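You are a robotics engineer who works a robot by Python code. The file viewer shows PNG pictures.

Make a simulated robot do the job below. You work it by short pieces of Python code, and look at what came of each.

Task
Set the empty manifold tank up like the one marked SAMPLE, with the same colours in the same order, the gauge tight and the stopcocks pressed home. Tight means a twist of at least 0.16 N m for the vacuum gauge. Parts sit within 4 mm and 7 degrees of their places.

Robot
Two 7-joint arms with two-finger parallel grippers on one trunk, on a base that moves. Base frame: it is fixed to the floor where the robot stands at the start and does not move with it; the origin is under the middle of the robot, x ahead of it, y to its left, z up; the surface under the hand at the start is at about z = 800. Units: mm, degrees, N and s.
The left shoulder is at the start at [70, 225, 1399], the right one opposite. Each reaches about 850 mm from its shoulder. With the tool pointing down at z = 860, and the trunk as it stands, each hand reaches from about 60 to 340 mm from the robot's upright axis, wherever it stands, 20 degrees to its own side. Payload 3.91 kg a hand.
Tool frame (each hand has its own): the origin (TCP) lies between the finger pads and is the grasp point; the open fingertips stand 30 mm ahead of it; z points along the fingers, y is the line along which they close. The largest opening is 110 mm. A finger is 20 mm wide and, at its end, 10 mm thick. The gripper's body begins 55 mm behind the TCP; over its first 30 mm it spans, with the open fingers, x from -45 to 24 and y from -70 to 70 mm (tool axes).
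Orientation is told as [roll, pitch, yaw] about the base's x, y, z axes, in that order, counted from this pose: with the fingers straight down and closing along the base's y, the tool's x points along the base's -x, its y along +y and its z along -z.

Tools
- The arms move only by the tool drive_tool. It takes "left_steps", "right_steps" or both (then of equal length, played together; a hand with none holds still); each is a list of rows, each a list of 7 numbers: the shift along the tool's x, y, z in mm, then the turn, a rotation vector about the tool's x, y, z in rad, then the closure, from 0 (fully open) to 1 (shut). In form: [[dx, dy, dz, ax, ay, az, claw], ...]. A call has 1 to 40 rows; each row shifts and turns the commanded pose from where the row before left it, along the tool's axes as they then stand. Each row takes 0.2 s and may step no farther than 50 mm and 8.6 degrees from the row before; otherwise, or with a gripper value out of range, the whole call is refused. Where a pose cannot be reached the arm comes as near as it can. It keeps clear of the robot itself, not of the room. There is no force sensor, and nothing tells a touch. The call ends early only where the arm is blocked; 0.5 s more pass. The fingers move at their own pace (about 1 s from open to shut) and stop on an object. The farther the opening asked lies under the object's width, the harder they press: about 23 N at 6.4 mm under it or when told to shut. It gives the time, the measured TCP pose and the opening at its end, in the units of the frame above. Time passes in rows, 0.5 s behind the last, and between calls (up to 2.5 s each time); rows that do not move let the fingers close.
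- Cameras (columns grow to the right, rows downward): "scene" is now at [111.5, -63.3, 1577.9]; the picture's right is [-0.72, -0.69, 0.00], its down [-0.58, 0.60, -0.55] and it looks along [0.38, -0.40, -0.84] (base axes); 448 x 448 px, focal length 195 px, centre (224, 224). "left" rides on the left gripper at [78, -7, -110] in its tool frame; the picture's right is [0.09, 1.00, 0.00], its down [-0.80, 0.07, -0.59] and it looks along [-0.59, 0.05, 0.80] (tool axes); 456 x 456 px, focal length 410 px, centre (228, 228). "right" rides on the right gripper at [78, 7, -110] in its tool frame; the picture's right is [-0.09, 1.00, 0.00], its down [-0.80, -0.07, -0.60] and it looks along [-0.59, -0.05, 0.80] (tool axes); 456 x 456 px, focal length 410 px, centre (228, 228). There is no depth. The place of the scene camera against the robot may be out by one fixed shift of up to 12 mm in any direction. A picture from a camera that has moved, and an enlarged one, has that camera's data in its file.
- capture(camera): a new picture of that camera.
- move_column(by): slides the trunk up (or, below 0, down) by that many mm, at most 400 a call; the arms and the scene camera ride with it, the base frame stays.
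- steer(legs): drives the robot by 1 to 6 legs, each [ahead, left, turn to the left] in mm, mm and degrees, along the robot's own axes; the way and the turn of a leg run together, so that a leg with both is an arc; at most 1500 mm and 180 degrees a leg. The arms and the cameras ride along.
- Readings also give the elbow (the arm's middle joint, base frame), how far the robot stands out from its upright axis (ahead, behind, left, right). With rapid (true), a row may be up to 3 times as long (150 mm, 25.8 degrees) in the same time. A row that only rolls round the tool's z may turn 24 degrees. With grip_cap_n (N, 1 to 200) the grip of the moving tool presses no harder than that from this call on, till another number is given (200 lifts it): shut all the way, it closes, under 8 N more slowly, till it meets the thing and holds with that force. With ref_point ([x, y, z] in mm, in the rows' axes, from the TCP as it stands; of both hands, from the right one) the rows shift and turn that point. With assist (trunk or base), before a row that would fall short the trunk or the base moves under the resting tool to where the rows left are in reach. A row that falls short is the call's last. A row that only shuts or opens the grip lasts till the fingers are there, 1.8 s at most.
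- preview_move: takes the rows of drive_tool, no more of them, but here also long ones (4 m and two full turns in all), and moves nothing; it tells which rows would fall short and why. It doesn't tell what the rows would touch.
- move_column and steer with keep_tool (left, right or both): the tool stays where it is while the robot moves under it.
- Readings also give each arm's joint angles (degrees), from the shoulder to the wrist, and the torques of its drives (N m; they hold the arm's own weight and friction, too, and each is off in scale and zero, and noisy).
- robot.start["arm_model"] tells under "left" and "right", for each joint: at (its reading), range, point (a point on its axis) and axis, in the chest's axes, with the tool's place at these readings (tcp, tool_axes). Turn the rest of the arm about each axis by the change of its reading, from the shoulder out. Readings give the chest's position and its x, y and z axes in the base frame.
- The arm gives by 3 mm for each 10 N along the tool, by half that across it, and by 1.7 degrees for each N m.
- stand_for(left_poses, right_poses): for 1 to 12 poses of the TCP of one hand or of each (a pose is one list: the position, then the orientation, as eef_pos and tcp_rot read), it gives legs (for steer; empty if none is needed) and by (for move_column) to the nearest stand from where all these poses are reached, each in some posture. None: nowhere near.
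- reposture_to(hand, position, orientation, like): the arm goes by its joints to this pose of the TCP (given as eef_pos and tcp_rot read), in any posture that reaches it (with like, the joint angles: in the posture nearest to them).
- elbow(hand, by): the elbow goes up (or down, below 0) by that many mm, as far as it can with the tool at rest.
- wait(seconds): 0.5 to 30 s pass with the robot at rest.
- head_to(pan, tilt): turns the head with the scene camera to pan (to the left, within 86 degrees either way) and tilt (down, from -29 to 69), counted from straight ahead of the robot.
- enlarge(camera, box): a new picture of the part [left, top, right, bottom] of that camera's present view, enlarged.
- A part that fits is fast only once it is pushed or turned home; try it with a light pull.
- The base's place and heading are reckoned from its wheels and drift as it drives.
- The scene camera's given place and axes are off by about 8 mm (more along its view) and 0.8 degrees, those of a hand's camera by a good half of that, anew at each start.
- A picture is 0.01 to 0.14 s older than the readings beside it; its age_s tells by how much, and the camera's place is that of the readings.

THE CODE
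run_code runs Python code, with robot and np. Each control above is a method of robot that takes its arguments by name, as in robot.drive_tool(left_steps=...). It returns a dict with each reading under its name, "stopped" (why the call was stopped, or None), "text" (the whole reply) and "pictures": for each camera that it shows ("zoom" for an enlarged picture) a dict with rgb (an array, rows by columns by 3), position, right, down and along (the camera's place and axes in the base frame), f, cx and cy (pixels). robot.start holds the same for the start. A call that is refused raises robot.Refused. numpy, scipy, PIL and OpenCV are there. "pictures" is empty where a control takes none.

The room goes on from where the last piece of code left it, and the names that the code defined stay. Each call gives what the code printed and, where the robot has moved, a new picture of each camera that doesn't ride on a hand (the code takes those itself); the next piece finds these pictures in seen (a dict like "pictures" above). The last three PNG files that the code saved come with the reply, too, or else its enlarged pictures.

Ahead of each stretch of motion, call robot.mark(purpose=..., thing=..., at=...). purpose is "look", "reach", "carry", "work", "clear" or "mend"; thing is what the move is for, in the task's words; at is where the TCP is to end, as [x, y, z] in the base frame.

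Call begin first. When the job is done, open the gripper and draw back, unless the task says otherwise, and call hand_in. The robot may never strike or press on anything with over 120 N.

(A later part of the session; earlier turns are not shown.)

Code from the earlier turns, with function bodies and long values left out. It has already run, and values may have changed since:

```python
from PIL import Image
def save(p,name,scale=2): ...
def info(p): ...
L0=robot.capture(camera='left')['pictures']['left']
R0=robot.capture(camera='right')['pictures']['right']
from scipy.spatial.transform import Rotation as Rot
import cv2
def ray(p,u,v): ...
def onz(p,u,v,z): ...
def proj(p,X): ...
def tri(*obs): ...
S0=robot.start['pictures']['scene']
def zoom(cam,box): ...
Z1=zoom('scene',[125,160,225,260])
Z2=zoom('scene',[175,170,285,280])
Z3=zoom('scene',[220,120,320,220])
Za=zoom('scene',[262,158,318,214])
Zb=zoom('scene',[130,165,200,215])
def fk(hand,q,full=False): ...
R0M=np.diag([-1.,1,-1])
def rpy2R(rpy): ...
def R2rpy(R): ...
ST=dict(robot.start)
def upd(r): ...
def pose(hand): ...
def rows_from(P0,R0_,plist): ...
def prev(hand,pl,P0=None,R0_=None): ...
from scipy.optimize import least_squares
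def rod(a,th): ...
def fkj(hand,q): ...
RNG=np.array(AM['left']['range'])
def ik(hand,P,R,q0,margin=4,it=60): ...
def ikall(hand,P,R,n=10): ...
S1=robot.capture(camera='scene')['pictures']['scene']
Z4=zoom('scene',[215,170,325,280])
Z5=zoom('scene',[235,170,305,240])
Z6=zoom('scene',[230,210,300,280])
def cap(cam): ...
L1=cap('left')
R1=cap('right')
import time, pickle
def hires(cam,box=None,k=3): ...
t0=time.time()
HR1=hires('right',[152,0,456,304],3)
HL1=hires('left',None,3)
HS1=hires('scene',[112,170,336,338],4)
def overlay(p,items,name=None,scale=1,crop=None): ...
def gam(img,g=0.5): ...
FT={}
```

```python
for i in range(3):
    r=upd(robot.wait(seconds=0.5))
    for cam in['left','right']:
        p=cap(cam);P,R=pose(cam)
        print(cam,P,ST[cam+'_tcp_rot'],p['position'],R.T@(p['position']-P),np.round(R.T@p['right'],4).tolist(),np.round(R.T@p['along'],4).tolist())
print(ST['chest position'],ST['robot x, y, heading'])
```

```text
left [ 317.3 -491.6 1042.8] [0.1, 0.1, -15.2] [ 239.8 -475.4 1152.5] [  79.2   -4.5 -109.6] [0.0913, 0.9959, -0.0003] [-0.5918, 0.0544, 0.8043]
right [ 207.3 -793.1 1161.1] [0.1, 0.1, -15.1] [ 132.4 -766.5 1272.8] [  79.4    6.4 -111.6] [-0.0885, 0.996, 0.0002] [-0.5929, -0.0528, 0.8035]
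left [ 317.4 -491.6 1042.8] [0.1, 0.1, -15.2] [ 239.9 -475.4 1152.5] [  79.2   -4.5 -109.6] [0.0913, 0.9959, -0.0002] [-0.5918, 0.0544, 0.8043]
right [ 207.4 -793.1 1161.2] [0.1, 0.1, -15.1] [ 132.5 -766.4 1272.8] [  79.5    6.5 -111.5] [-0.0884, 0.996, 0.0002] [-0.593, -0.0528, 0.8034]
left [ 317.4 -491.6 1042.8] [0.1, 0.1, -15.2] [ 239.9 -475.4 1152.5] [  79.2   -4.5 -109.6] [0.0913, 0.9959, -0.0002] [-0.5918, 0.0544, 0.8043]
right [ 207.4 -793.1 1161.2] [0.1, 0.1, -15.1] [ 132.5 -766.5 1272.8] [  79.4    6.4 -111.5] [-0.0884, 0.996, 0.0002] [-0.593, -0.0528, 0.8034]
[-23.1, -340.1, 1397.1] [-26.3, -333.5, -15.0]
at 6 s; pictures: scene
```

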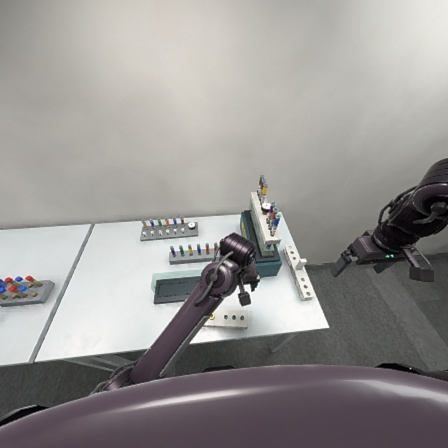

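```python
HR1f=hires('right',[0,152,456,456],3);HL1f=hires('left',[0,120,456,424],3)
def nominal(cam):
    s=-1 if cam=='left' else 1
    Rz=Rot.from_euler('z',5*s,degrees=True).as_matrix()
    a=np.radians(36.45)
    C=np.array([[0,1,0],[-np.cos(a),0,-np.sin(a)],[-np.sin(a),0,np.cos(a)]]).T  # columns right,down,along
    return Rz@np.array([78.3,0,-110]),Rz@C
def mount(cam,e):
    p,C=nominal(cam);return p+e[:3],Rot.from_rotvec(np.radians(e[3:6])).as_matrix()@C
def toolcam(pic,e):
    p,C=mount(pic['cam'],e);d=dict(pic);d.update(position=p,right=C[:,0],down=C[:,1],along=C[:,2]);return d
picks={'left-':[(319,77),(357,345)],'left+':[(155,70),(72,325)],'right-':[(306,82),(385,317)],'right+':[(120,70),(83,318)]}
ME={}
for cam in ['left','right']:
    def res(e):
        o=[]
        for s in '-+':
            y=-55 if s=='-' else 55
            o+=list(((proj(toolcam(FT[cam+s],e),[[10,y,30],[-10,y,30]])-picks[cam+s])/3).ravel())
        return np.r_[o,e[:3]/3,e[3:]/0.35]
    s_=least_squares(res,np.zeros(6));ME[cam]=s_.x;print(cam,np.round(s_.x,2).tolist(),s_.fun*3)
for cam,p in [('left',HL1f),('right',HR1f)]:
    pp=toolcam(p,ME[cam]);pp['rgb']=gam(p['rgb'],0.45)
    overlay(pp,[(np.array([[10,y,-40],[10,y,30],[-10,y,30],[-10,y,-40]]),(255,0,0)) for y in(-55,55)]+[(np.array([[24,-70,-55],[24,70,-55]]),(0,255,0))],'f_%s.png'%cam)
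```

```text
left [0.05, 1.37, -0.69, 0.12, -0.33, -0.1] [ 0.4 -6.2  1.3  7.3  1.  -3.6 -2.8  3.2  0.1  1.4 -0.7  1.  -2.8 -0.9]
right [7.6, -1.25, -1.12, -0.04, -0.3, 0.02] [-0.2 -6.3  2.2  6.3 -1.  -8.4 -1.   9.1  7.6 -1.2 -1.1 -0.3 -2.6  0.2]
at 6 s; pictures: f_left.png, f_right.png
```

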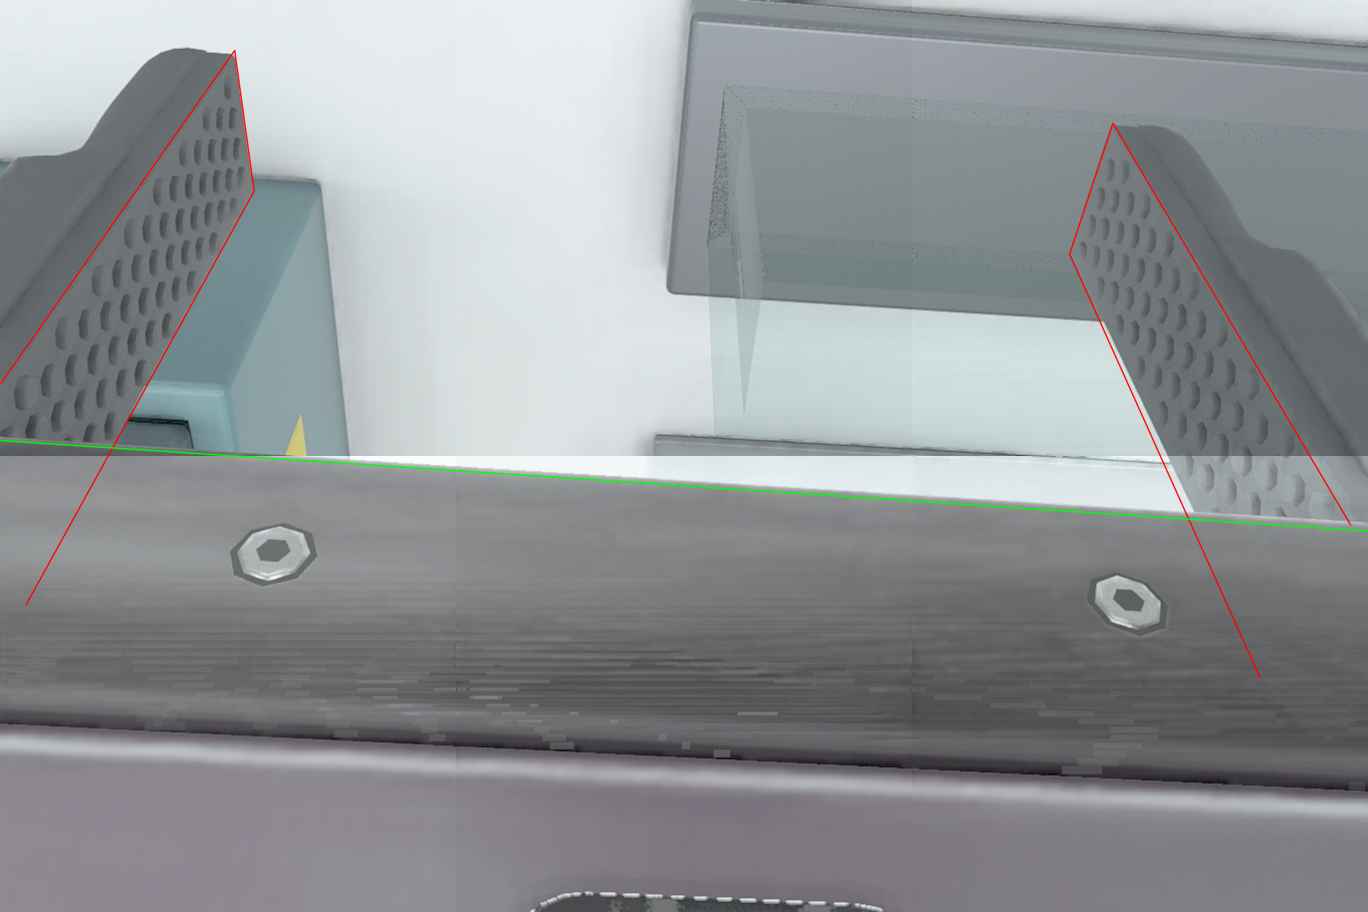

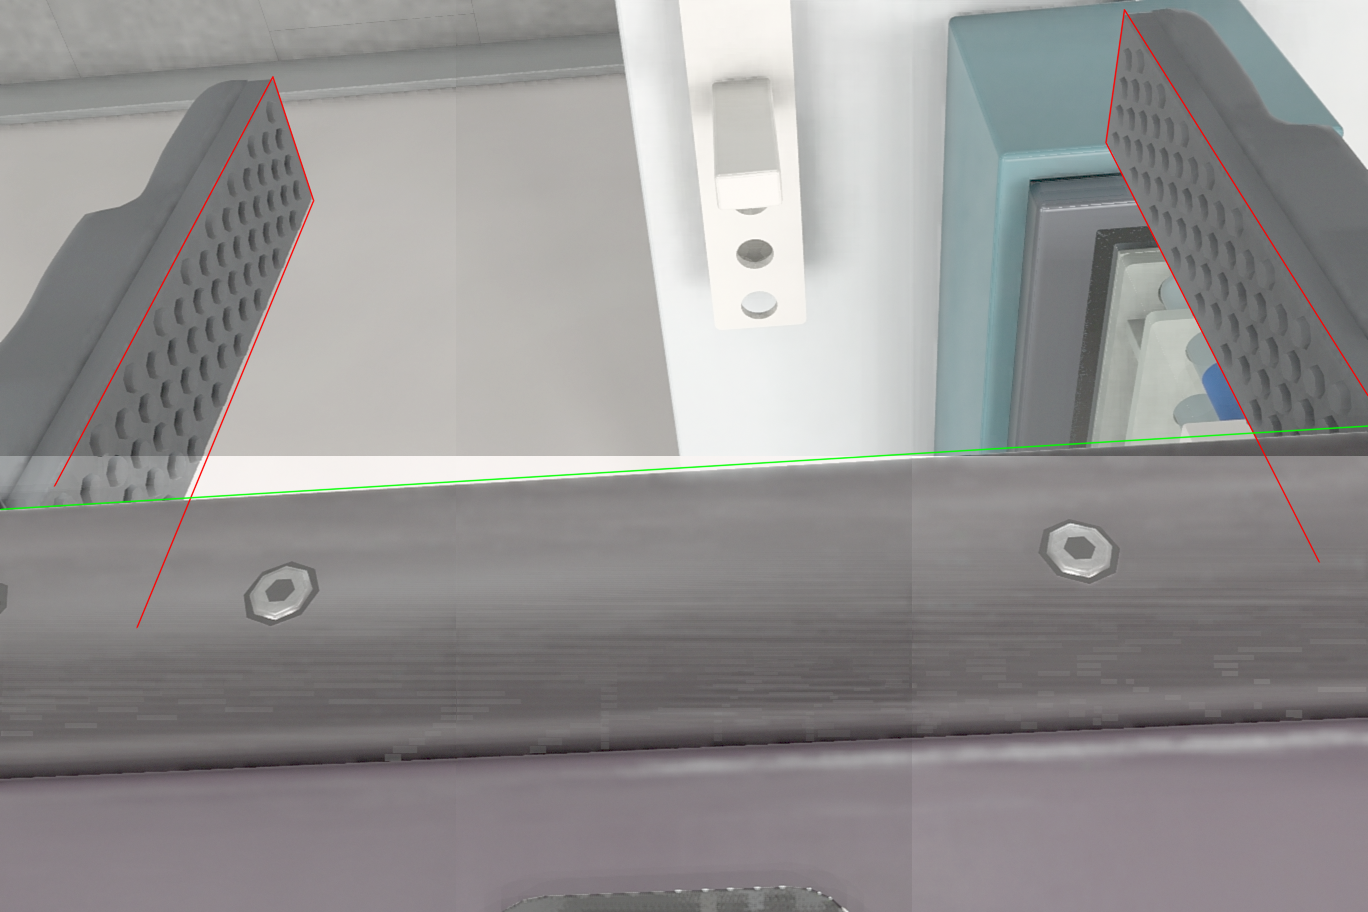

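```python
from scipy.ndimage import map_coordinates,gaussian_filter
def gray(p,s=0.8):
    return [gaussian_filter(p['rgb'][...,c].astype(float),s) for c in range(3)]
def snap(p,uv,nrm,w=8,G=None,sign=0):
    G=G or gray(p);ts=np.arange(-w,w+0.01,0.25);out=[];st=[]
    for q,n in zip(uv,nrm):
        pts=q[None]+ts[:,None]*n[None]-0.5
        pr=np.array([map_coordinates(g,[pts[:,1],pts[:,0]],order=1,mode='nearest') for g in G])
        d=np.gradient(pr,axis=1)*4
        m=np.linalg.norm(d,axis=0) if sign==0 else sign*d.sum(0)/1.73
        i=np.argmax(m);a,b=max(i-4,0),min(i+5,len(ts));ww=np.clip(m[a:b]-0.6*m[i],0,None)+1e-9
        out.append(q+n*(ts[a:b]@ww/ww.sum()));st.append(m[i])
    return np.array(out),np.array(st)
def snapline(p,A,B,n=12,w=8,G=None,sign=0):
    a,b=proj(p,[A,B]);uv=a+np.linspace(0,1,n)[:,None]*(b-a);d=(b-a)/np.linalg.norm(b-a)
    return snap(p,uv,np.tile([-d[1],d[0]],(n,1)),w,G,sign)
def linedist(p,A,B,uv):
    a,b=proj(p,[A,B]);d=(b-a)/np.linalg.norm(b-a);return (uv-a)@np.array([-d[1],d[0]])
FE={}
for cam,p in [('left',HL1f),('right',HR1f)]:
    pp=toolcam(p,ME[cam]);pp['rgb']=gam(p['rgb'],0.6);G=gray(pp);FE[cam]={}
    for s in(-1,1):
        FE[cam]['far',s]=snapline(pp,[-10,55*s,26],[-10,55*s,-9],16,10,G)
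        FE[cam]['tip',s]=snapline(pp,[8,55*s,30],[-8,55*s,30],8,5,G)
        FE[cam]['top',s]=snapline(pp,[10,56.3*s,30],[10,58*s,30],4,7,G)
    FE[cam]['body',0]=snapline(pp,[24,-22,-55],[24,22,-55],30,12,G)
scr={'left':[(273,551),(1128,600)],'right':[(281,591),(1079,548)]}
def fingres(cam,e,g):
    w,op,bx,sx,sy,sz=g
    pp=toolcam(HL1f if cam=='left' else HR1f,e);o=[]
    for (k,s),(uv,st) in FE[cam].items():
        A,B={'far':([-w,op*s,30],[-w,op*s,-10]),'tip':([w,op*s,30],[-w,op*s,30]),'top':([w,50*s,30],[w,60*s,30]),'body':([bx,-20,-55],[bx,20,-55])}[k]
        o+=list(linedist(pp,A,B,uv)*(st>4)/np.sqrt(len(uv))/0.5)
    o+=list((proj(pp,[[sx,-sy,sz],[sx,sy,sz]])-scr[cam]).ravel()/0.7)
    return np.array(o)
def res(x):
    g=x[12:]
    return np.r_[fingres('left',x[:6],g),fingres('right',x[6:12],g),x[0:3]/3,x[3:6]/0.3,x[6:9]/3,x[9:12]/0.3,(g[0]-10)/0.6,(g[1]-55)/0.3,(g[2]-24)/0.5,(g[3]-24)/0.5]
s_=least_squares(res,np.r_[ME['left'],ME['right'],10,55,24,24,23,-62],loss='soft_l1')
print(np.round(s_.x,2).tolist(),s_.cost);print(np.round(np.sqrt(np.diag(np.linalg.inv(s_.jac.T@s_.jac))),2).tolist())
print(fingres('left',s_.x[:6],s_.x[12:]));print(fingres('right',s_.x[6:12],s_.x[12:]))
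ME['left']=s_.x[:6];ME['right']=s_.x[6:12];FG=s_.x[12:]
```

```text
[-1.55, 0.54, -1.2, -0.22, 0.25, -0.12, 6.96, -0.75, -1.1, 0.17, -0.1, -0.03, 9.49, 54.86, 23.41, 24.31, 24.23, -63.61] 39.15002135708517
[0.6, 0.14, 0.72, 0.04, 0.18, 0.04, 0.69, 0.14, 0.69, 0.04, 0.19, 0.04, 0.07, 0.28, 0.39, 0.48, 0.31, 0.46]
[ 3.8 -0.8 -0.1  3.8 -0.9 -0.1 -0.2  3.5 -0.2 -0.1 -0.1  3.2 -0.2 -0.2 -0.2  3.6 -0.  -0.1 -0.1 -0.  -0.1 -0.1 -0.1 -0.3 -0.1  0.  -0.2 -0.1  0.6
  0.7 -3.5 -0.2  5.8  0.  -0.1 -0.  -0.  -0.1 -0.1 -0.1 -0.1 -0.1 -0.1 -0.2 -0.   0.1  0.  -0.1  0.1  0.1  0.3 -4.2  0.  -0.1  0.1  0.2 -1.2 -1.7
  0.   0.1  0.1  0.1  0.   0.1  0.   0.2  0.   0.1 -0.   0.   0.2  0.1  0.2  0.1  0.2  0.1  0.1  0.1  0.2  0.1  0.2  0.1  0.2  0.1  0.1  0.3 -0.1
 -0.3  0.   1. ]
[-0.1 -0.3 -0.1  0.  -0.3 -0.1 -0.1 -0.  -0.1 -0.1 -0.1 -0.1 -0.  -0.  -0.1 -0.1  0.  -0.   0.   0.  -0.  -0.   0.  -0.1  0.1  0.3  0.1  0.1 -0.1
  3.3  0.1  0.2 -0.3 -4.3  0.3  0.2 -0.1  0.1  0.   0.   0.   0.2  0.   0.1  0.1  0.1 -0.  -0.  -0.1  0.  -0.   0.1  0.1 -0.3  0.   0.2 -0.2 -0.1
 -0.1 -0.2 -0.1 -0.1 -0.2 -0.1 -0.1 -0.1 -0.2 -0.1 -0.1 -0.2 -0.1 -0.  -0.1 -0.1 -0.  -0.1 -0.1 -0.   0.  -0.1 -0.1 -0.  -0.4  0.2  0.7  1.1  0.1
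 -0.6 -0.1  0.2]
at 6 s; pictures: none, as the robot has not moved
```

```python
A1=hires('scene',[262,235,336,309],6);A2=hires('scene',[135,215,284,345],6)
save(A1,'a.png',2);save(A2,'b.png',1);save(R0,'c.png',3)
for p in(S0,Z1,Z2,Z3,Za,Zb,S1,Z4,Z5,Z6): p['cam']='scene'
L0['cam']='left';R0['cam']='right'
L0['tcp']=(np.array(robot.start['left_eef_pos']),rpy2R(robot.start['left_tcp_rot']))
R0['tcp']=(np.array(robot.start['right_eef_pos']),rpy2R(robot.start['right_tcp_rot']))
```

```text
at 6 s; pictures: a.png, b.png, c.png
```

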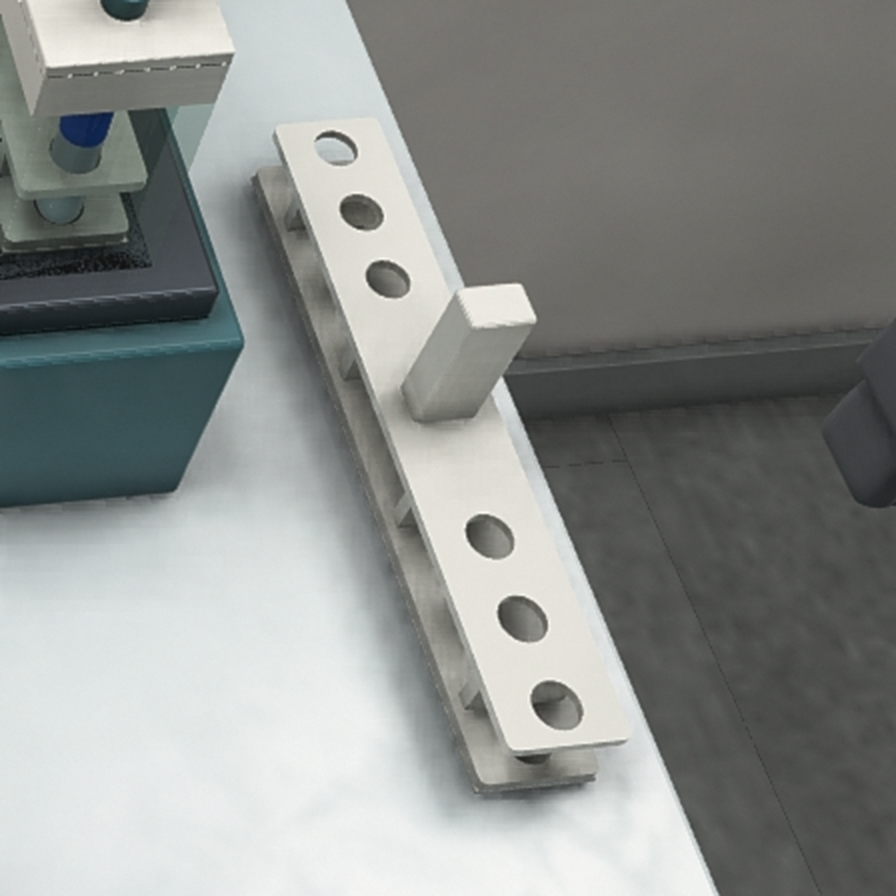

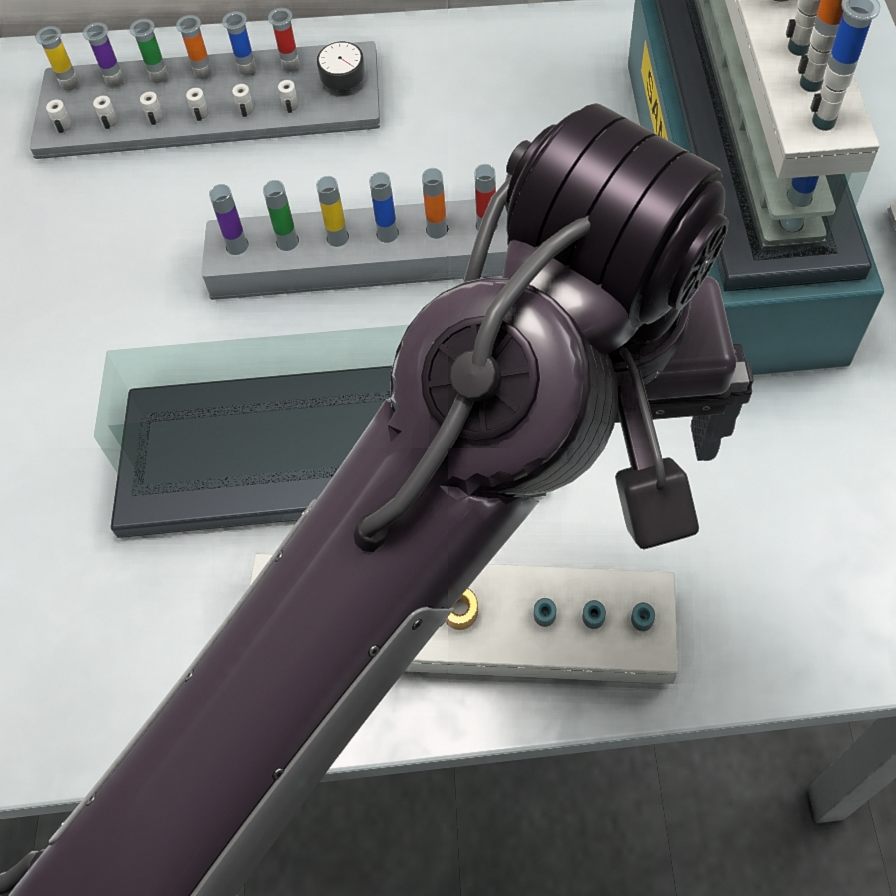

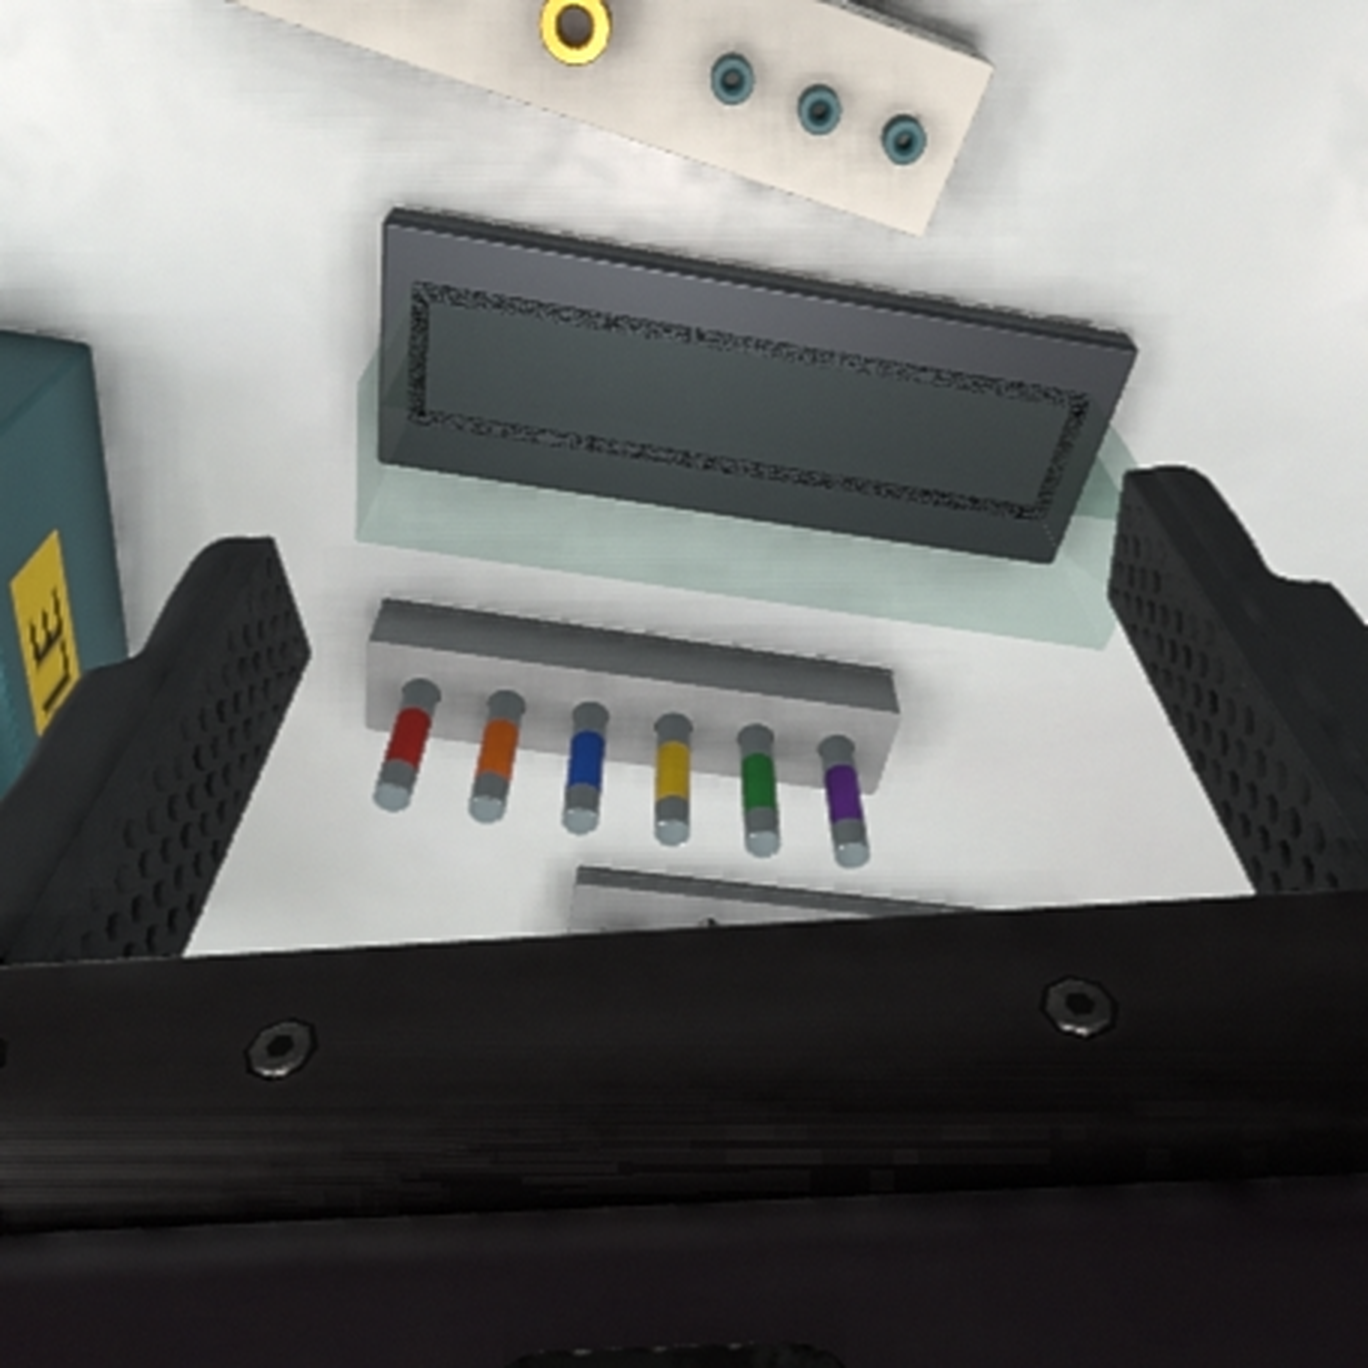

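```python
lib=r'''
RW=Rot.from_euler('z',-15,degrees=True).as_matrix()
def W2B(X): return np.array(X,float)@RW.T
def B2W(X): return np.array(X,float)@RW
def Rz(d): return Rot.from_euler('z',d,degrees=True).as_matrix()
PAR={};PRI={}
def par(name,val,sig=None):
    PAR[name]=np.atleast_1d(np.array(val,float))
    if sig is not None: PRI[name]=(PAR[name].copy(),np.broadcast_to(np.array(sig,float),PAR[name].shape).copy())
VIEWS={};OBS=[];EXTRA=[]
def toolpose_given(pic):
    p,C=nominal(pic['cam']);Cg=np.array([pic['right'],pic['down'],pic['along']]).T
    U,_,Vt=np.linalg.svd(Cg);Cg=U@Vt
    R=Cg@C.T;return np.array(pic['position'])-R@p,R
def view(name,pic,stand):
    Cg=np.array([pic['right'],pic['down'],pic['along']]).T;U,_,Vt=np.linalg.svd(Cg);Cg=U@Vt
    v=dict(cam=pic['cam'],stand=stand)
    if pic['cam']=='scene': v.update(p=np.array(pic['position']),C=Cg);par('v_'+name,np.zeros(6),[1.2]*3+[0.15]*3)
    else:
        Pg,Rg=toolpose_given(pic);Pr,Rr=pic['tcp']
        v.update(P=Pg,R=Rg,Pr=Pr,Rr=Rr);par('v_'+name,np.zeros(6),[1.0]*3+[0.15]*3)
    VIEWS[name]=v
def rv(d): return cv2.Rodrigues(np.radians(np.array(d,float)))[0]
def stand_T(stand,P):
    s=P['st_'+stand];c=STC[stand];R=rv([0,0,s[2]]);return R,c-R@c+np.array([s[0],s[1],0])
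STC={}
def campose(name,P):
    v=VIEWS[name];e=P['v_'+name]
    if v['cam']=='scene':
        m=P['m_scene'];C=rv(e[3:])@v['C']@rv(m[3:6]);p=v['p']+e[:3]+v['C']@m[:3]+m[6:9]
    else:
        m=P['m_'+v['cam']];p0,C0=NOM[v['cam']];R=rv(e[3:])@v['R'];p=v['P']+e[:3]+R@(p0+m[:3]);C=R@rv(m[3:])@C0
    R,t=stand_T(v['stand'],P);return RW.T@(R@p+t),RW.T@R@C
def wpic(name,pic,P=None):
    p,C=campose(name,P or PAR);d=dict(pic);d.update(position=p,right=C[:,0],down=C[:,1],along=C[:,2]);return d
NOM={c:nominal(c) for c in('left','right')}
def loc(o,a,b,z):
    c,s=np.cos(np.radians(o[2])),np.sin(np.radians(o[2]));return np.array([o[0]+c*a-s*b,o[1]+s*a+c*b,z])
def ob(vname,pic,fn,uv,sc=1,sig=1.5,tag=''):
    OBS.append((vname,fn,(uv[0]/sc-pic['cx'])/pic['f'],(uv[1]/sc-pic['cy'])/pic['f'],sig/sc/pic['f'],tag))
def solve(free=None,verbose=True,views=None):
    O=[o for o in OBS if views is None or o[0] in views]
    names=[k for k in PAR if free is None or k in free];idx=np.cumsum([0]+[len(PAR[k]) for k in names])
    vs=set(o[0] for o in O)
    def unpack(x):
        P=dict(PAR);P.update({k:x[idx[i]:idx[i+1]] for i,k in enumerate(names)});return P
    def res(x):
        P=unpack(x);cp={n:campose(n,P) for n in vs};r=[]
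        for vn,fn,u,v,s,tag in O:
            p,C=cp[vn];X=(fn(P)-p)@C;r+=[(X[0]/X[2]-u)/s,(X[1]/X[2]-v)/s]
        r=[np.array(r)]
        for k in names:
            if k in PRI: r.append((P[k]-PRI[k][0])/PRI[k][1])
        for f in EXTRA: r.append(np.atleast_1d(f(P)))
        return np.concatenate(r)
    s=least_squares(res,np.concatenate([PAR[k] for k in names]),loss='soft_l1',f_scale=2,x_scale='jac')
    PAR.update({k:v.copy() for k,v in unpack(s.x).items()})
    sd=np.sqrt(np.abs(np.diag(np.linalg.pinv(s.jac.T@s.jac))));SD.update({k:sd[idx[i]:idx[i+1]] for i,k in enumerate(names)})
    r=s.fun[:2*len(O)].reshape(-1,2)
    if verbose:
        print('rms',np.sqrt((r**2).mean()).round(2),'outliers',[(O[i][0],O[i][5],np.round(r[i],1).tolist()) for i in np.where(np.abs(r).max(1)>3)[0]])
SD={}
def show(*names):
    for k in names or PAR: print(k,np.round(PAR[k],2).tolist(),'+-',np.round(SD.get(k,0*PAR[k]),2).tolist())
'''
exec(lib)
STC['0']=np.zeros(3);STC['1']=np.array([-26.3,-333.5,0])
par('st_0',[0,0,0],[4,4,0.4]);par('st_1',[0,0,0],[1e-3]*3)
par('m_scene',np.zeros(9),[5,5,8,.5,.5,.5,5,5,5])
par('m_left',ME['left']);par('m_right',ME['right']);par('fg',FG,[.6,.3,.5,.5,5,5])
PRI['fg']=(np.array([10,55,24,24,24,-63.]),np.array([.6,.3,.5,.5,5,5]))
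for c in('left','right'): PRI['m_'+c]=(np.zeros(6),np.array([3,3,3,.3,.3,.3]))
# drop edge outliers
for cam in FE:
    pp=toolcam(HL1f if cam=='left' else HR1f,ME[cam]);w,op,bx=FG[:3]
    for (k,s),(uv,st) in list(FE[cam].items()):
        A,B={'far':([-w,op*s,30],[-w,op*s,-10]),'tip':([w,op*s,30],[-w,op*s,30]),'top':([w,50*s,30],[w,60*s,30]),'body':([bx,-20,-55],[bx,20,-55])}[k]
        ok=np.abs(linedist(pp,A,B,uv))<1.3;FE[cam][k,s]=(uv,st*ok)
EXTRA.append(lambda P:np.r_[fingres('left',P['m_left'],P['fg']),fingres('right',P['m_right'],P['fg'])]*0.7)
view('S0',S0,'0');view('L0',L0,'0');view('R0',R0,'0');S1['cam']='scene';view('S1',S1,'1');view('L1',HL1,'1');view('R1',HR1,'1')
par('zt',800,6)
par('rack',[590,-680,0]);par('rackd',[45,27,30,115,20,10,10,90]) # b0,pitch,ztop,halfL,halfW,hx,hy,hz
par('tank',[535,-235,0]);par('tankd',[48,140,12,28,125,110]) # base ha,hb,h ; glass ha,hb,top
par('lid',[410,-310,-8]);par('lidd',[28,120,20,28,32]) # ha,hb,h,port top,gauge top
par('stand',[690,-260,0]);par('standd',[38,85,22,115,30]) # pitch,top,ha,hb,h
par('tray',[830,0,0]);par('trayd',[280,12,90])
par('sc',[20,-25,36,35]);par('ca',[60,-25,36,80]);par('ga',[50,-245,40])
par('ped',[590,-500,0]);par('pedd',[115,80,300])
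HO=lambda P,i:[-1,-1,-1,1,1,1][i]*(P['rackd'][0]+[2,1,0,0,1,2][i]*P['rackd'][1])
zt=lambda P:P['zt'][0]
rh=lambda i,o='rack':(lambda P:loc(P[o],HO(P,i),0,zt(P)+P['rackd'][2]))
rhand=lambda a,b,top=1:(lambda P:loc(P['rack'],a*P['rackd'][5],b*P['rackd'][6],zt(P)+(P['rackd'][7] if top else P['rackd'][2])))
rc=lambda a,b,top=1:(lambda P:loc(P['rack'],a*P['rackd'][3],b*P['rackd'][4],zt(P)+top*P['rackd'][2]))
tb=lambda a,b,top=1:(lambda P:loc(P['tank'],a*P['tankd'][0],b*P['tankd'][1],zt(P)+top*P['tankd'][2]))
tg=lambda a,b,top=1:(lambda P:loc(P['tank'],a*P['tankd'][3],b*P['tankd'][4],zt(P)+(P['tankd'][5] if top else P['tankd'][2])))
lp=lambda i:(lambda P:loc(P['lid'],0,HO(P,i),zt(P)+P['lidd'][3]))
lg=lambda P:loc(P['lid'],0,0,zt(P)+P['lidd'][4])
lc=lambda a,b,top=1:(lambda P:loc(P['lid'],a*P['lidd'][0],b*P['lidd'][1],zt(P)+top*P['lidd'][2]))
tt=lambda i:(lambda P:loc(P['stand'],0,(2.5-i)*P['standd'][0],zt(P)+P['standd'][1]))
sb=lambda a,b,top=1:(lambda P:loc(P['stand'],a*P['standd'][2],b*P['standd'][3],zt(P)+top*P['standd'][4]))
ty=lambda a,b,top=1:(lambda P:loc(P['tray'],a*P['trayd'][2],-b*P['trayd'][0],zt(P)+top*P['trayd'][1]))
sct=lambda i,k='sc':(lambda P:loc(P['tray'],P[k][0],P[k][1]-i*P[k][2],zt(P)+P[k][3]))
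gat=lambda P:loc(P['tray'],P['ga'][0],P['ga'][1],zt(P)+P['ga'][2])
pe=lambda a,b,top:(lambda P:loc(P['ped'],a*P['pedd'][2],-b*P['pedd'][0],zt(P)+top*P['pedd'][1]))
def obs(v,pic,sc,L,sig=1.5):
    for j,(fn,uv) in enumerate(L): ob(v,pic,fn,uv,sc,sig,'%s'%(uv,))
obs('R1',HR1,1,[(rh(0),(264,276)),(rh(1),(271,357)),(rh(2),(277,433)),(rh(4),(299,709)),(rh(5),(303,761)),(rhand(-1,-1),(259,631)),(rhand(-1,1),(326,628)),(rhand(1,1),(327,661)),(rhand(1,-1),(262,665)),(rhand(-1,-1,0),(257,537)),(rhand(-1,1,0),(317,534)),(rc(-1,-1),(201,245)),(rc(-1,1),(323,233)),(rc(1,1),(351,782)),(rc(1,-1),(259,788)),(rc(-1,-1,0),(203,213)),(rc(-1,1,0),(315,202)),(pe(0,1,0),(495,474)),(pe(0,1,1),(543,612)),(pe(0,0,0),(777,448))])
obs('S1',A1,2,[(rh(0),(557,705)),(rh(1),(522,618)),(rh(2),(490,536)),(rh(3),(388,279)),(rh(4),(361,212)),(rh(5),(335,147)),(rhand(-1,1),(472,329)),(rhand(-1,-1),(537,322)),(rhand(1,-1),(522,284)),(rhand(1,1),(456,289)),(rhand(-1,1,0),(420,422)),(rhand(-1,-1,0),(475,417)),(rc(-1,1),(510,751)),(rc(-1,-1),(632,742)),(rc(1,1),(273,124)),(rc(1,-1),(377,117)),(rc(-1,1,0),(476,797)),(rc(-1,-1,0),(595,782)),(pe(0,1,0),(175,490)),(pe(0,1,1),(244,343))],2.5)
obs('S0',Za,1,[(rh(0),(311,306)),(rh(1),(277,276)),(rh(2),(245,246)),(rh(3),(141,149))])
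obs('S0',Z3,1,[(pe(0,0,0),(157,374)),(pe(0,1,0),(235,333))])
obs('L1',HL1,1,[(pe(0,0,0),(321,543)),(pe(0,0,1),(226,748)),(tg(-1,-1,0),(725,446)),(tg(1,-1,0),(707,606)),(tb(-1,-1),(693,378)),(tb(1,-1),(666,654)),(tb(-1,-1,0),(694,356)),(lp(0),(519,10)),(lp(1),(648,41)),(lp(2),(774,73)),(lg,(986,128)),(lp(3),(1182,176)),(lp(4),(1293,204)),(lc(1,-1),(421,111)),(sb(-1,-1,0),(657,796))],2)
obs('R0',R0,3,[(pe(0,0,0),(91,345)),(tg(-1,-1,0),(415,282)),(tg(1,-1,0),(408,422)),(tg(-1,1,0),(1089,395)),(tg(1,1,0),(1043,523)),(tg(1,-1),(357,540)),(tg(1,1),(1105,650)),(tg(-1,-1),(358,382)),(tb(-1,-1),(385,223)),(tb(-1,1),(1138,349)),(tb(1,-1),(378,461)),(tb(1,1),(1053,564)),(tb(-1,-1,0),(394,208)),(lg,(576,30)),(lp(3),(732,80)),(lp(4),(819,110)),(lp(5),(903,140)),(lc(1,1),(921,236)),(lc(-1,1),(994,66)),(sb(-1,1,0),(891,670)),(sb(-1,1),(900,713)),(sb(-1,-1,0),(385,599)),(sb(-1,-1),(370,638)),(ty(0,1,0),(579,868)),(ty(0,1),(577,882))]+[(tt(i),uv) for i,uv in enumerate([(851,854),(762,843),(672,831),(580,820),(487,808),(392,796)])],2)
obs('L0',L0,2,[(tb(-1,1,0),(90,247))],2)
obs('S1',A2,1,[(tg(-1,1,0),(131,496)),(tg(1,1,0),(141,403)),(tg(1,1),(107,351)),(tg(-1,1),(94,436)),(tb(-1,1),(110,529)),(tb(1,1),(128,389)),(tb(-1,1,0),(116,538)),(lp(0),(643,616)),(lp(1),(594,613)),(lp(2),(545,610)),(lg,(461,607)),(lc(1,-1),(675,573)),(lc(-1,-1),(677,672)),(lc(1,1),(256,555)),(lc(-1,-1,0),(674,683)),(sb(-1,1,0),(210,299)),(sb(-1,1),(202,277)),(sb(1,1),(205,221)),(ty(0,0,0),(35,159)),(ty(0,1,0),(379,128)),(ty(0,0),(30,150)),(ty(0,1),(381,119)),(ty(1,1),(375,42)),(gat,(340,58))]+[(tt(i),uv) for i,uv in enumerate([(220,191),(274,187),(327,183),(380,179),(432,175),(484,171)])]+[(sct(i),uv) for i,uv in enumerate([(55,106),(101,103),(149,99),(195,95),(241,91),(287,88)])]+[(sct(i,'ca'),uv) for i,uv in enumerate([(49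,35),(96,31),(142,27),(189,23),(234,20),(280,16)])])
obs('S0',Z2,1,[(tg(1,1),(25,225)),(tg(1,-1),(245,121)),(tg(-1,-1),(271,153)),(tb(-1,1),(61,324)),(tb(1,1),(23,264)),(tb(-1,-1),(282,211)),(tb(1,-1),(238,156)),(lc(1,1),(156,301)),(lc(-1,1),(176,346)),(lc(-1,-1),(396,259)),(lc(-1,1,0),(179,355)),(lg,(279,273))]+[(lp(i),uv) for i,uv in enumerate([(369,241),(345,250),(321,259),(235,292),(209,302),(183,312)])]+[(tt(i),uv) for i,uv in enumerate([(30,123),(60,110),(90,97),(120,84),(148,71),(176,59)])])
obs('S0',Zb,1,[(ty(0,0,0),(77,364)),(ty(0,1,0),(402,218)),(ty(0,0),(73,355)),(ty(0,1),(403,208)),(ty(1,0),(30,281)),(gat,(341,160))]+[(sct(i),uv) for i,uv in enumerate([(78,303),(125,283),(172,263),(216,243),(260,224),(303,206)])]+[(sct(i,'ca'),uv) for i,uv in enumerate([(40,230),(88,210),(135,191),(181,172),(227,153),(271,135)])])
PRI['pedd']=(PAR['pedd'].copy(),np.array([100,100,1.]))
t0=time.time();solve();print(time.time()-t0);show()
```

```text
rms 0.71 outliers [('S1', '(141, 403)', [0.3, 7.6])]
21.113858699798584
st_0 [-0.55, -0.63, 0.14] +- [1.59, 1.83, 0.14]
st_1 [0.0, 0.0, -0.0] +- [0.0, 0.0, 0.0]
m_scene [-2.38, 5.0, -14.72, -0.31, 0.87, -0.19, -3.4, 8.91, 1.15] +- [3.67, 3.8, 4.72, 0.18, 0.17, 0.14, 3.71, 3.96, 4.34]
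m_left [-1.55, 0.56, -1.03, -0.22, 0.22, -0.11] +- [0.48, 0.14, 0.64, 0.04, 0.14, 0.05]
m_right [6.87, -0.75, -0.93, 0.17, -0.09, -0.03] +- [0.55, 0.14, 0.61, 0.04, 0.14, 0.05]
fg [9.5, 54.8, 23.51, 24.28, 24.22, -63.48] +- [0.08, 0.25, 0.32, 0.44, 0.27, 0.47]
v_S0 [-0.33, 0.16, 0.5, 0.02, -0.05, -0.01] +- [1.14, 1.14, 1.11, 0.12, 0.12, 0.13]
v_L0 [0.45, 0.16, 0.13, 0.01, -0.05, 0.03] +- [0.92, 0.93, 0.97, 0.14, 0.14, 0.15]
v_R0 [-0.25, -0.31, 0.62, -0.13, 0.04, 0.04] +- [0.88, 0.91, 0.83, 0.12, 0.12, 0.13]
v_S1 [0.14, 0.23, -0.43, -0.09, 0.08, -0.03] +- [1.13, 1.14, 1.1, 0.12, 0.12, 0.12]
v_L1 [-0.32, -0.66, -0.07, -0.03, -0.01, 0.03] +- [0.84, 0.91, 0.8, 0.13, 0.13, 0.12]
v_R1 [0.26, 0.53, -0.64, 0.04, 0.05, -0.02] +- [0.87, 0.95, 0.91, 0.12, 0.12, 0.12]
zt [796.9] +- [1.92]
rack [576.64, -705.8, 0.42] +- [1.5, 1.12, 0.14]
rackd [52.27, 30.22, 38.8, 126.2, 21.25, 7.44, 11.87, 106.92] +- [0.32, 0.21, 0.84, 0.6, 0.23, 0.25, 0.22, 0.95]
tank [541.95, -235.09, 0.4] +- [1.39, 1.4, 0.14]
tankd [48.82, 144.53, 16.26, 28.62, 133.16, 111.02] +- [0.38, 0.61, 1.1, 0.27, 0.59, 1.25]
lid [415.58, -317.71, -7.61] +- [1.09, 1.16, 0.14]
lidd [28.57, 133.44, 29.03, 37.75, 41.24] +- [0.32, 0.64, 1.67, 1.34, 1.81]
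stand [693.79, -257.63, 0.41] +- [1.94, 1.45, 0.22]
standd [38.14, 103.39, 25.12, 119.82, 32.2] +- [0.23, 1.13, 0.75, 0.62, 1.19]
tray [815.19, 20.57, 1.77] +- [2.54, 2.59, 0.21]
trayd [289.47, 11.42, 89.85] +- [1.47, 1.11, 1.6]
sc [26.53, -22.37, 38.41, 32.93] +- [2.08, 0.92, 0.28, 2.25]
ca [69.74, -23.37, 38.28, 75.67] +- [2.23, 0.92, 0.28, 2.2]
ga [45.92, -260.95, 43.28] +- [4.37, 1.61, 4.57]
ped [568.33, -496.67, 0.7] +- [1.45, 0.99, 0.34]
pedd [118.63, 106.79, 300.0] +- [0.7, 0.92, 1.0]
at 6 s; pictures: none, as the robot has not moved
```

```python
from scipy.spatial.transform import Slerp
def RT(yaw,pitch=0,roll=0): return Rz(yaw)@Rot.from_euler('y',pitch,degrees=True).as_matrix()@Rot.from_euler('x',roll,degrees=True).as_matrix()@R0M
def wpose(hand):
    P,R=pose(hand);return B2W(P),RW.T@R
def wprint(hand):
    P,R=wpose(hand);print(hand,P,R2rpy(R),'open',ST[hand+'_opening'],'q',ST[hand+'_joint angles'],'elbow',B2W(ST[hand+'_elbow']),'chest',B2W(ST['chest position']))
OPEN={'left':110.,'right':110.}
def plan(start,wps,vmax=230,acc=500,wmax=40):
    # start=(P,R,opening); wps: dict(p,R,o,r(blend radius),v(speed on the way to it))
    Ps=[np.array(start[0],float)];Rs=[start[1]];Os=[start[2]];rr=[0];vv=[vmax]
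    for w in wps:
        Ps.append(np.array(w.get('p',Ps[-1]),float));Rs.append(w.get('R',Rs[-1]));Os.append(w.get('o',Os[-1]));rr.append(w.get('r',0));vv.append(w.get('v',vmax))
    n=len(Ps);L=[np.linalg.norm(Ps[i+1]-Ps[i]) for i in range(n-1)]
    sl=Slerp(range(n),Rot.from_matrix(np.array(Rs)))
    us=np.linspace(0,n-1,(n-1)*200+1)
    lin=lambda u:np.array([np.interp(u,range(n),np.array(Ps)[:,k]) for k in range(3)]).T
    X=lin(us)
    for i in range(1,n-1):
        if rr[i]>0 and L[i-1]>0 and L[i]>0:
            a=min(rr[i]/L[i-1],0.5 if i>1 and rr[i-1]>0 else 0.9);b=min(rr[i]/L[i],0.5 if i<n-2 and rr[i+1]>0 else 0.9)
            m=(us>=i-a)&(us<=i+b);u=us[m];s=np.where(u<i,(u-(i-a))/a*0.5,0.5+(u-i)/b*0.5)[:,None]
            X[m]=(1-s)**2*lin(i-a)+2*s*(1-s)*Ps[i]+s**2*lin(i+b)
    Rr=sl(us);dang=np.degrees((Rr[:-1].inv()*Rr[1:]).magnitude());dx=np.linalg.norm(np.diff(X,axis=0),axis=1)
    ds=np.maximum(np.maximum(dx,dang*vmax/wmax),1e-6)
    vl=np.array([vv[min(int(np.ceil(u-1e-9)),n-1)] for u in us],float);vl[0]=vl[-1]=5
    for i in range(1,n-1):
        if rr[i]==0 and L[i-1]>0 and L[i]>0 and (Ps[i]-Ps[i-1])@(Ps[i+1]-Ps[i])/L[i-1]/L[i]<0.95: vl[i*200]=10
    for i in range(1,len(us)): vl[i]=min(vl[i],np.sqrt(vl[i-1]**2+2*acc*ds[i-1]))
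    for i in range(len(us)-2,-1,-1): vl[i]=min(vl[i],np.sqrt(vl[i+1]**2+2*acc*ds[i]))
    t=np.r_[0,np.cumsum(2*ds/(vl[1:]+vl[:-1]))];N=max(1,int(np.ceil(t[-1]/0.2-0.05)))
    uk=np.interp(np.linspace(0,t[-1],N+1)[1:],t,us)
    return [(np.array([np.interp(u,us,X[:,k]) for k in range(3)]),sl(min(u,n-1)).as_matrix(),float(np.interp(u,range(n),Os))) for u in uk]
CMD={h:wpose(h) for h in('left','right')}
def torows(hand,pl): return rows_from(*CMD[hand],[(p,R,min(1,max(0,1-o/110))) for p,R,o in pl])
def mk(hand,wps,**k): return plan((*CMD[hand],OPEN[hand]),wps,**k)
def pack(paths):
    N=max(len(p) for p in paths.values());return {h+'_steps':torows(h,p+[p[-1]]*(N-len(p))) for h,p in paths.items()}
def pv(**paths):
    a=pack(paths);N=len(list(a.values())[0])
    if N>40: a=pack({h:p[::-1][::2][::-1] for h,p in paths.items()})
    t=robot.preview_move(**a)['text'];print(N,'rows:',t);return t
def run(extra={},quiet=False,**paths):
    a=pack(paths);N=len(list(a.values())[0])
    for i in range(0,N,40):
        r=upd(robot.drive_tool(**{k:v[i:i+40] for k,v in a.items()},**extra))
        if r['stopped']: break
    for h,p in paths.items():
        CMD[h]=(p[-1][0].copy(),p[-1][1].copy());OPEN[h]=p[-1][2]
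        P,R=wpose(h)
        if not quiet: wprint(h);print('   off from aim',P-CMD[h][0],np.degrees(Rot.from_matrix(R@CMD[h][1].T).as_rotvec()).round(2).tolist(),'t',ST['time'])
    if r['stopped']: print('STOPPED',r['stopped'],r['text'])
    return r
def mark(purpose,thing,p): robot.mark(purpose=purpose,thing=thing,at=[float(round(a,1)) for a in W2B(p)])
wprint('left');wprint('right')
pl=mk('left',[dict(p=[470,-250,1130],r=80),dict(p=[520,20,1230],R=RT(0.4),o=28)])
pr=mk('right',[dict(p=[577,-706,1200],R=RT(90.4),o=45)])
pv(left=pl,right=pr)
# finger profile and wall thickness
pp=toolcam(HL1f,PAR['m_left'])
for uv in [(205,50),(180,48),(150,62),(110,105),(80,148),(20,156)]:
    o,d=ray(pp,*uv);print(uv,o+d*(9.5-o[0])/d[0])
w=wpic('L1',HL1);print(onz(w,725,446,813),onz(w,744,470,813))
```

```text
left [ 433.8 -392.7 1042.8] [ 0.1  0.1 -0.2] open 110.0 q [8.8, -5.8, -45.1, 103.6, 5.4, -114.0, 40.5] elbow [ 189.6 -151.7 1107.4] chest [  65.7 -334.5 1397.1]
right [ 405.6 -712.4 1161.2] [ 0.1  0.1 -0.1] open 110.0 q [-2.4, 115.7, -5.8, 127.9, -67.3, 15.1, 130.2] elbow [ 156.  -826.4 1526.1] chest [  65.7 -334.5 1397.1]
14 rows: left hand would fall short: row 2, 3, 4, 5, 6, 7, 8, 9, 10, 11, 12, 13 (row 2: joint 6 at its end (1 is at the shoulder); short by 22.0 mm and 0.0 degrees; another posture of the arm reaches the last pose; with assist the robot looks for a place from which the rows are in reach)
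(205, 50) [  9.5 -58.6  30.5]
(180, 48) [  9.5 -61.6  30.5]
(150, 62) [  9.5 -63.6  26. ]
(110, 105) [  9.5 -64.1  14.5]
(80, 148) [  9.5 -63.6   4.5]
(20, 156) [  9.5 -68.6   2. ]
[ 514.5 -368.6  813. ] [ 521.9 -362.   813. ]
at 6 s; pictures: scene
```

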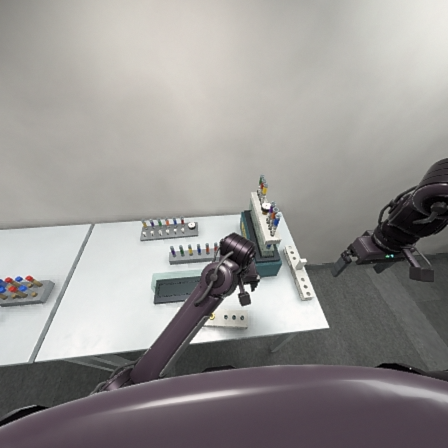

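```python
def chest():
    return B2W(ST['chest position']),RW.T@np.array(ST['chest axes']).T
def toC(P,R,dz=0,dn=0,dt=0):
    c,A=chest();return A.T@(np.array(P,float)-c-[dn,dt,dz]),A.T@R
def marg(q): return min((q-RNG[:,0]).min(),(RNG[:,1]-q).min())
c,A=chest();q0=np.array(ST['left_joint angles'])
sols=ikall('left',*toC([520,20,1230],RT(0.4)),40)
sols.sort(key=lambda s:-s[2])
for q,e,m in sols[:12]: print(q,e,round(m))
q1=sols[0][0]
for s in np.linspace(0,1,11):
    T,Am,pts,J=fkj('left',q0+(q1-q0)*s);print(c+A@T,(A@Am)[:,2].round(2).tolist(),c+A@pts[3])
pv(right=pr)
```

```text
[-28.9 132.2  23.5 105.9 -66.8  31.1 132.3] [182.1 445.2 172.6] 15
[-30.5 130.2  26.7 105.4 -69.7  29.6 131.2] [183.2 451.6 163.4] 14
[-28.3 132.9  22.5 106.1 -65.7  31.5 132.7] [181.7 442.9 175.7] 14
[-31.8 128.9  29.  105.1 -71.7  28.6 130.5] [184.  455.8 156.9] 12
[-31.9 128.8  29.1 105.  -71.9  28.5 130.4] [184.1 456.  156.5] 12
[-32.3 128.4  29.9 104.9 -72.5  28.2 130.2] [184.4 457.3 154.4] 11
[-26.1 136.3  17.9 106.9 -60.7  33.7 134.6] [180.2 431.3 189.9] 11
[-34.  126.9  32.8 104.5 -74.9  26.9 129.4] [185.4 461.9 146.6] 9
[ 141.3   56.4 -139.9  103.5  -80.    24.   127.8] [188.4 471.  128. ] 4
[ 141.3   56.4 -139.9  103.5  -80.    24.   127.9] [188.4 471.  128. ] 4
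[ 143.3   55.1 -143.   103.9  -77.9   25.2  128.5] [187.1 467.4 135.7] 4
[ 143.3   55.1 -143.   103.9  -77.9   25.2  128.5] [187.1 467.4 135.7] 4
[ 429.7 -389.7 1043.6] [-0.0, -0.0, -1.0] [ 191.7 -151.1 1105.9]
[ 475.1 -287.6  973.4] [0.15, 0.1, -0.98] [ 174.3  -77.2 1101. ]
[ 506.6 -176.   934.4] [0.29, 0.18, -0.94] [ 155.9   -4.9 1115.4]
[527.7 -68.9 927.6] [0.42, 0.23, -0.88] [ 140.    61.3 1148. ]
[542.   21.5 948.8] [0.52, 0.23, -0.82] [ 129.9  117.2 1196.6]
[551.9  86.8 990.3] [0.58, 0.19, -0.79] [ 128.1  159.5 1257.4]
[ 558.1  123.3 1043. ] [0.58, 0.11, -0.81] [ 135.9  185.4 1325.7]
[ 559.8  131.  1098.6] [0.52, 0.04, -0.85] [ 153.5  193.3 1396.3]
[ 555.3  113.1 1150.5] [0.4, -0.02, -0.92] [ 180.   182.8 1463.7]
[ 542.6   74.3 1195. ] [0.22, -0.03, -0.98] [ 212.9  154.4 1523. ]
[ 520.   20. 1230.] [-0.0, -0.0, -1.0] [ 249.   110.  1570.1]
14 rows: every row is in reach
at 6 s; pictures: scene
```

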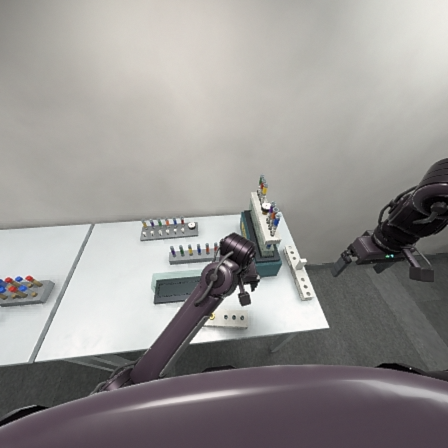

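```python
mark('reach','collection tubes (left hand waits beside the tank)',[520,5,1230])
q1,e,_=ik('left',*toC([520,5,1230],RT(0.4)),q1)
r=upd(robot.reposture_to(hand='left',position=W2B([520,5,1230]).tolist(),orientation=[0,0,-14.6],like=q1.tolist()))
print(r['stopped'],ST['time']);wprint('left');CMD['left']=(np.array([520,5,1230.]),RT(0.4))
mark('reach','tube rack',[577,-706,1200])
r=run(right=pr)
```

```text
None 12.3
left [ 520.7    4.4 1229.3] [0.  0.3 0.4] open 110.0 q [-29.0, 132.5, 25.7, 107.6, -67.6, 31.1, 134.5] elbow [ 246.   105.7 1568.9] chest [  67.1 -331.2 1396.4]
right [ 575.5 -703.4 1199.1] [ 0.1  0.1 90.3] open 45.2 q [-40.6, 136.4, 25.6, 92.6, -62.9, 32.1, 36.7] elbow [ 289.  -757.8 1553.9] chest [  67.8 -332.7 1396.8]
   off from aim [-1.5  2.6 -0.9] [-0.1, 0.1, -0.1] t 17.0
at 17 s; pictures: scene
```

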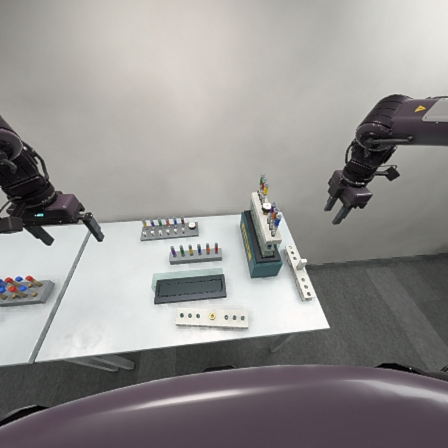

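```python
HR2=hires('right',[0,0,456,304],3);HL2=hires('left',[0,0,456,304],2);HS2=hires('scene',[135,215,284,345],6)
for c,p in(('right',HR2),('left',HL2)):
    Pg,Rg=toolpose_given(p);print(c,B2W(Pg),R2rpy(RW.T@Rg))
view('R2',HR2,'1');view('L2',HL2,'1');view('S2',HS2,'1')
save(HR2,'a.png',1);save(HL2,'b.png',1);save(HS2,'c.png',1)
```

```text
right [ 574.4 -705.7 1200.7] [ 0.1 -0.  90.3]
left [ 519.     5.8 1229.6] [-0.   0.2  0.4]
at 17 s; pictures: a.png, b.png, c.png
```

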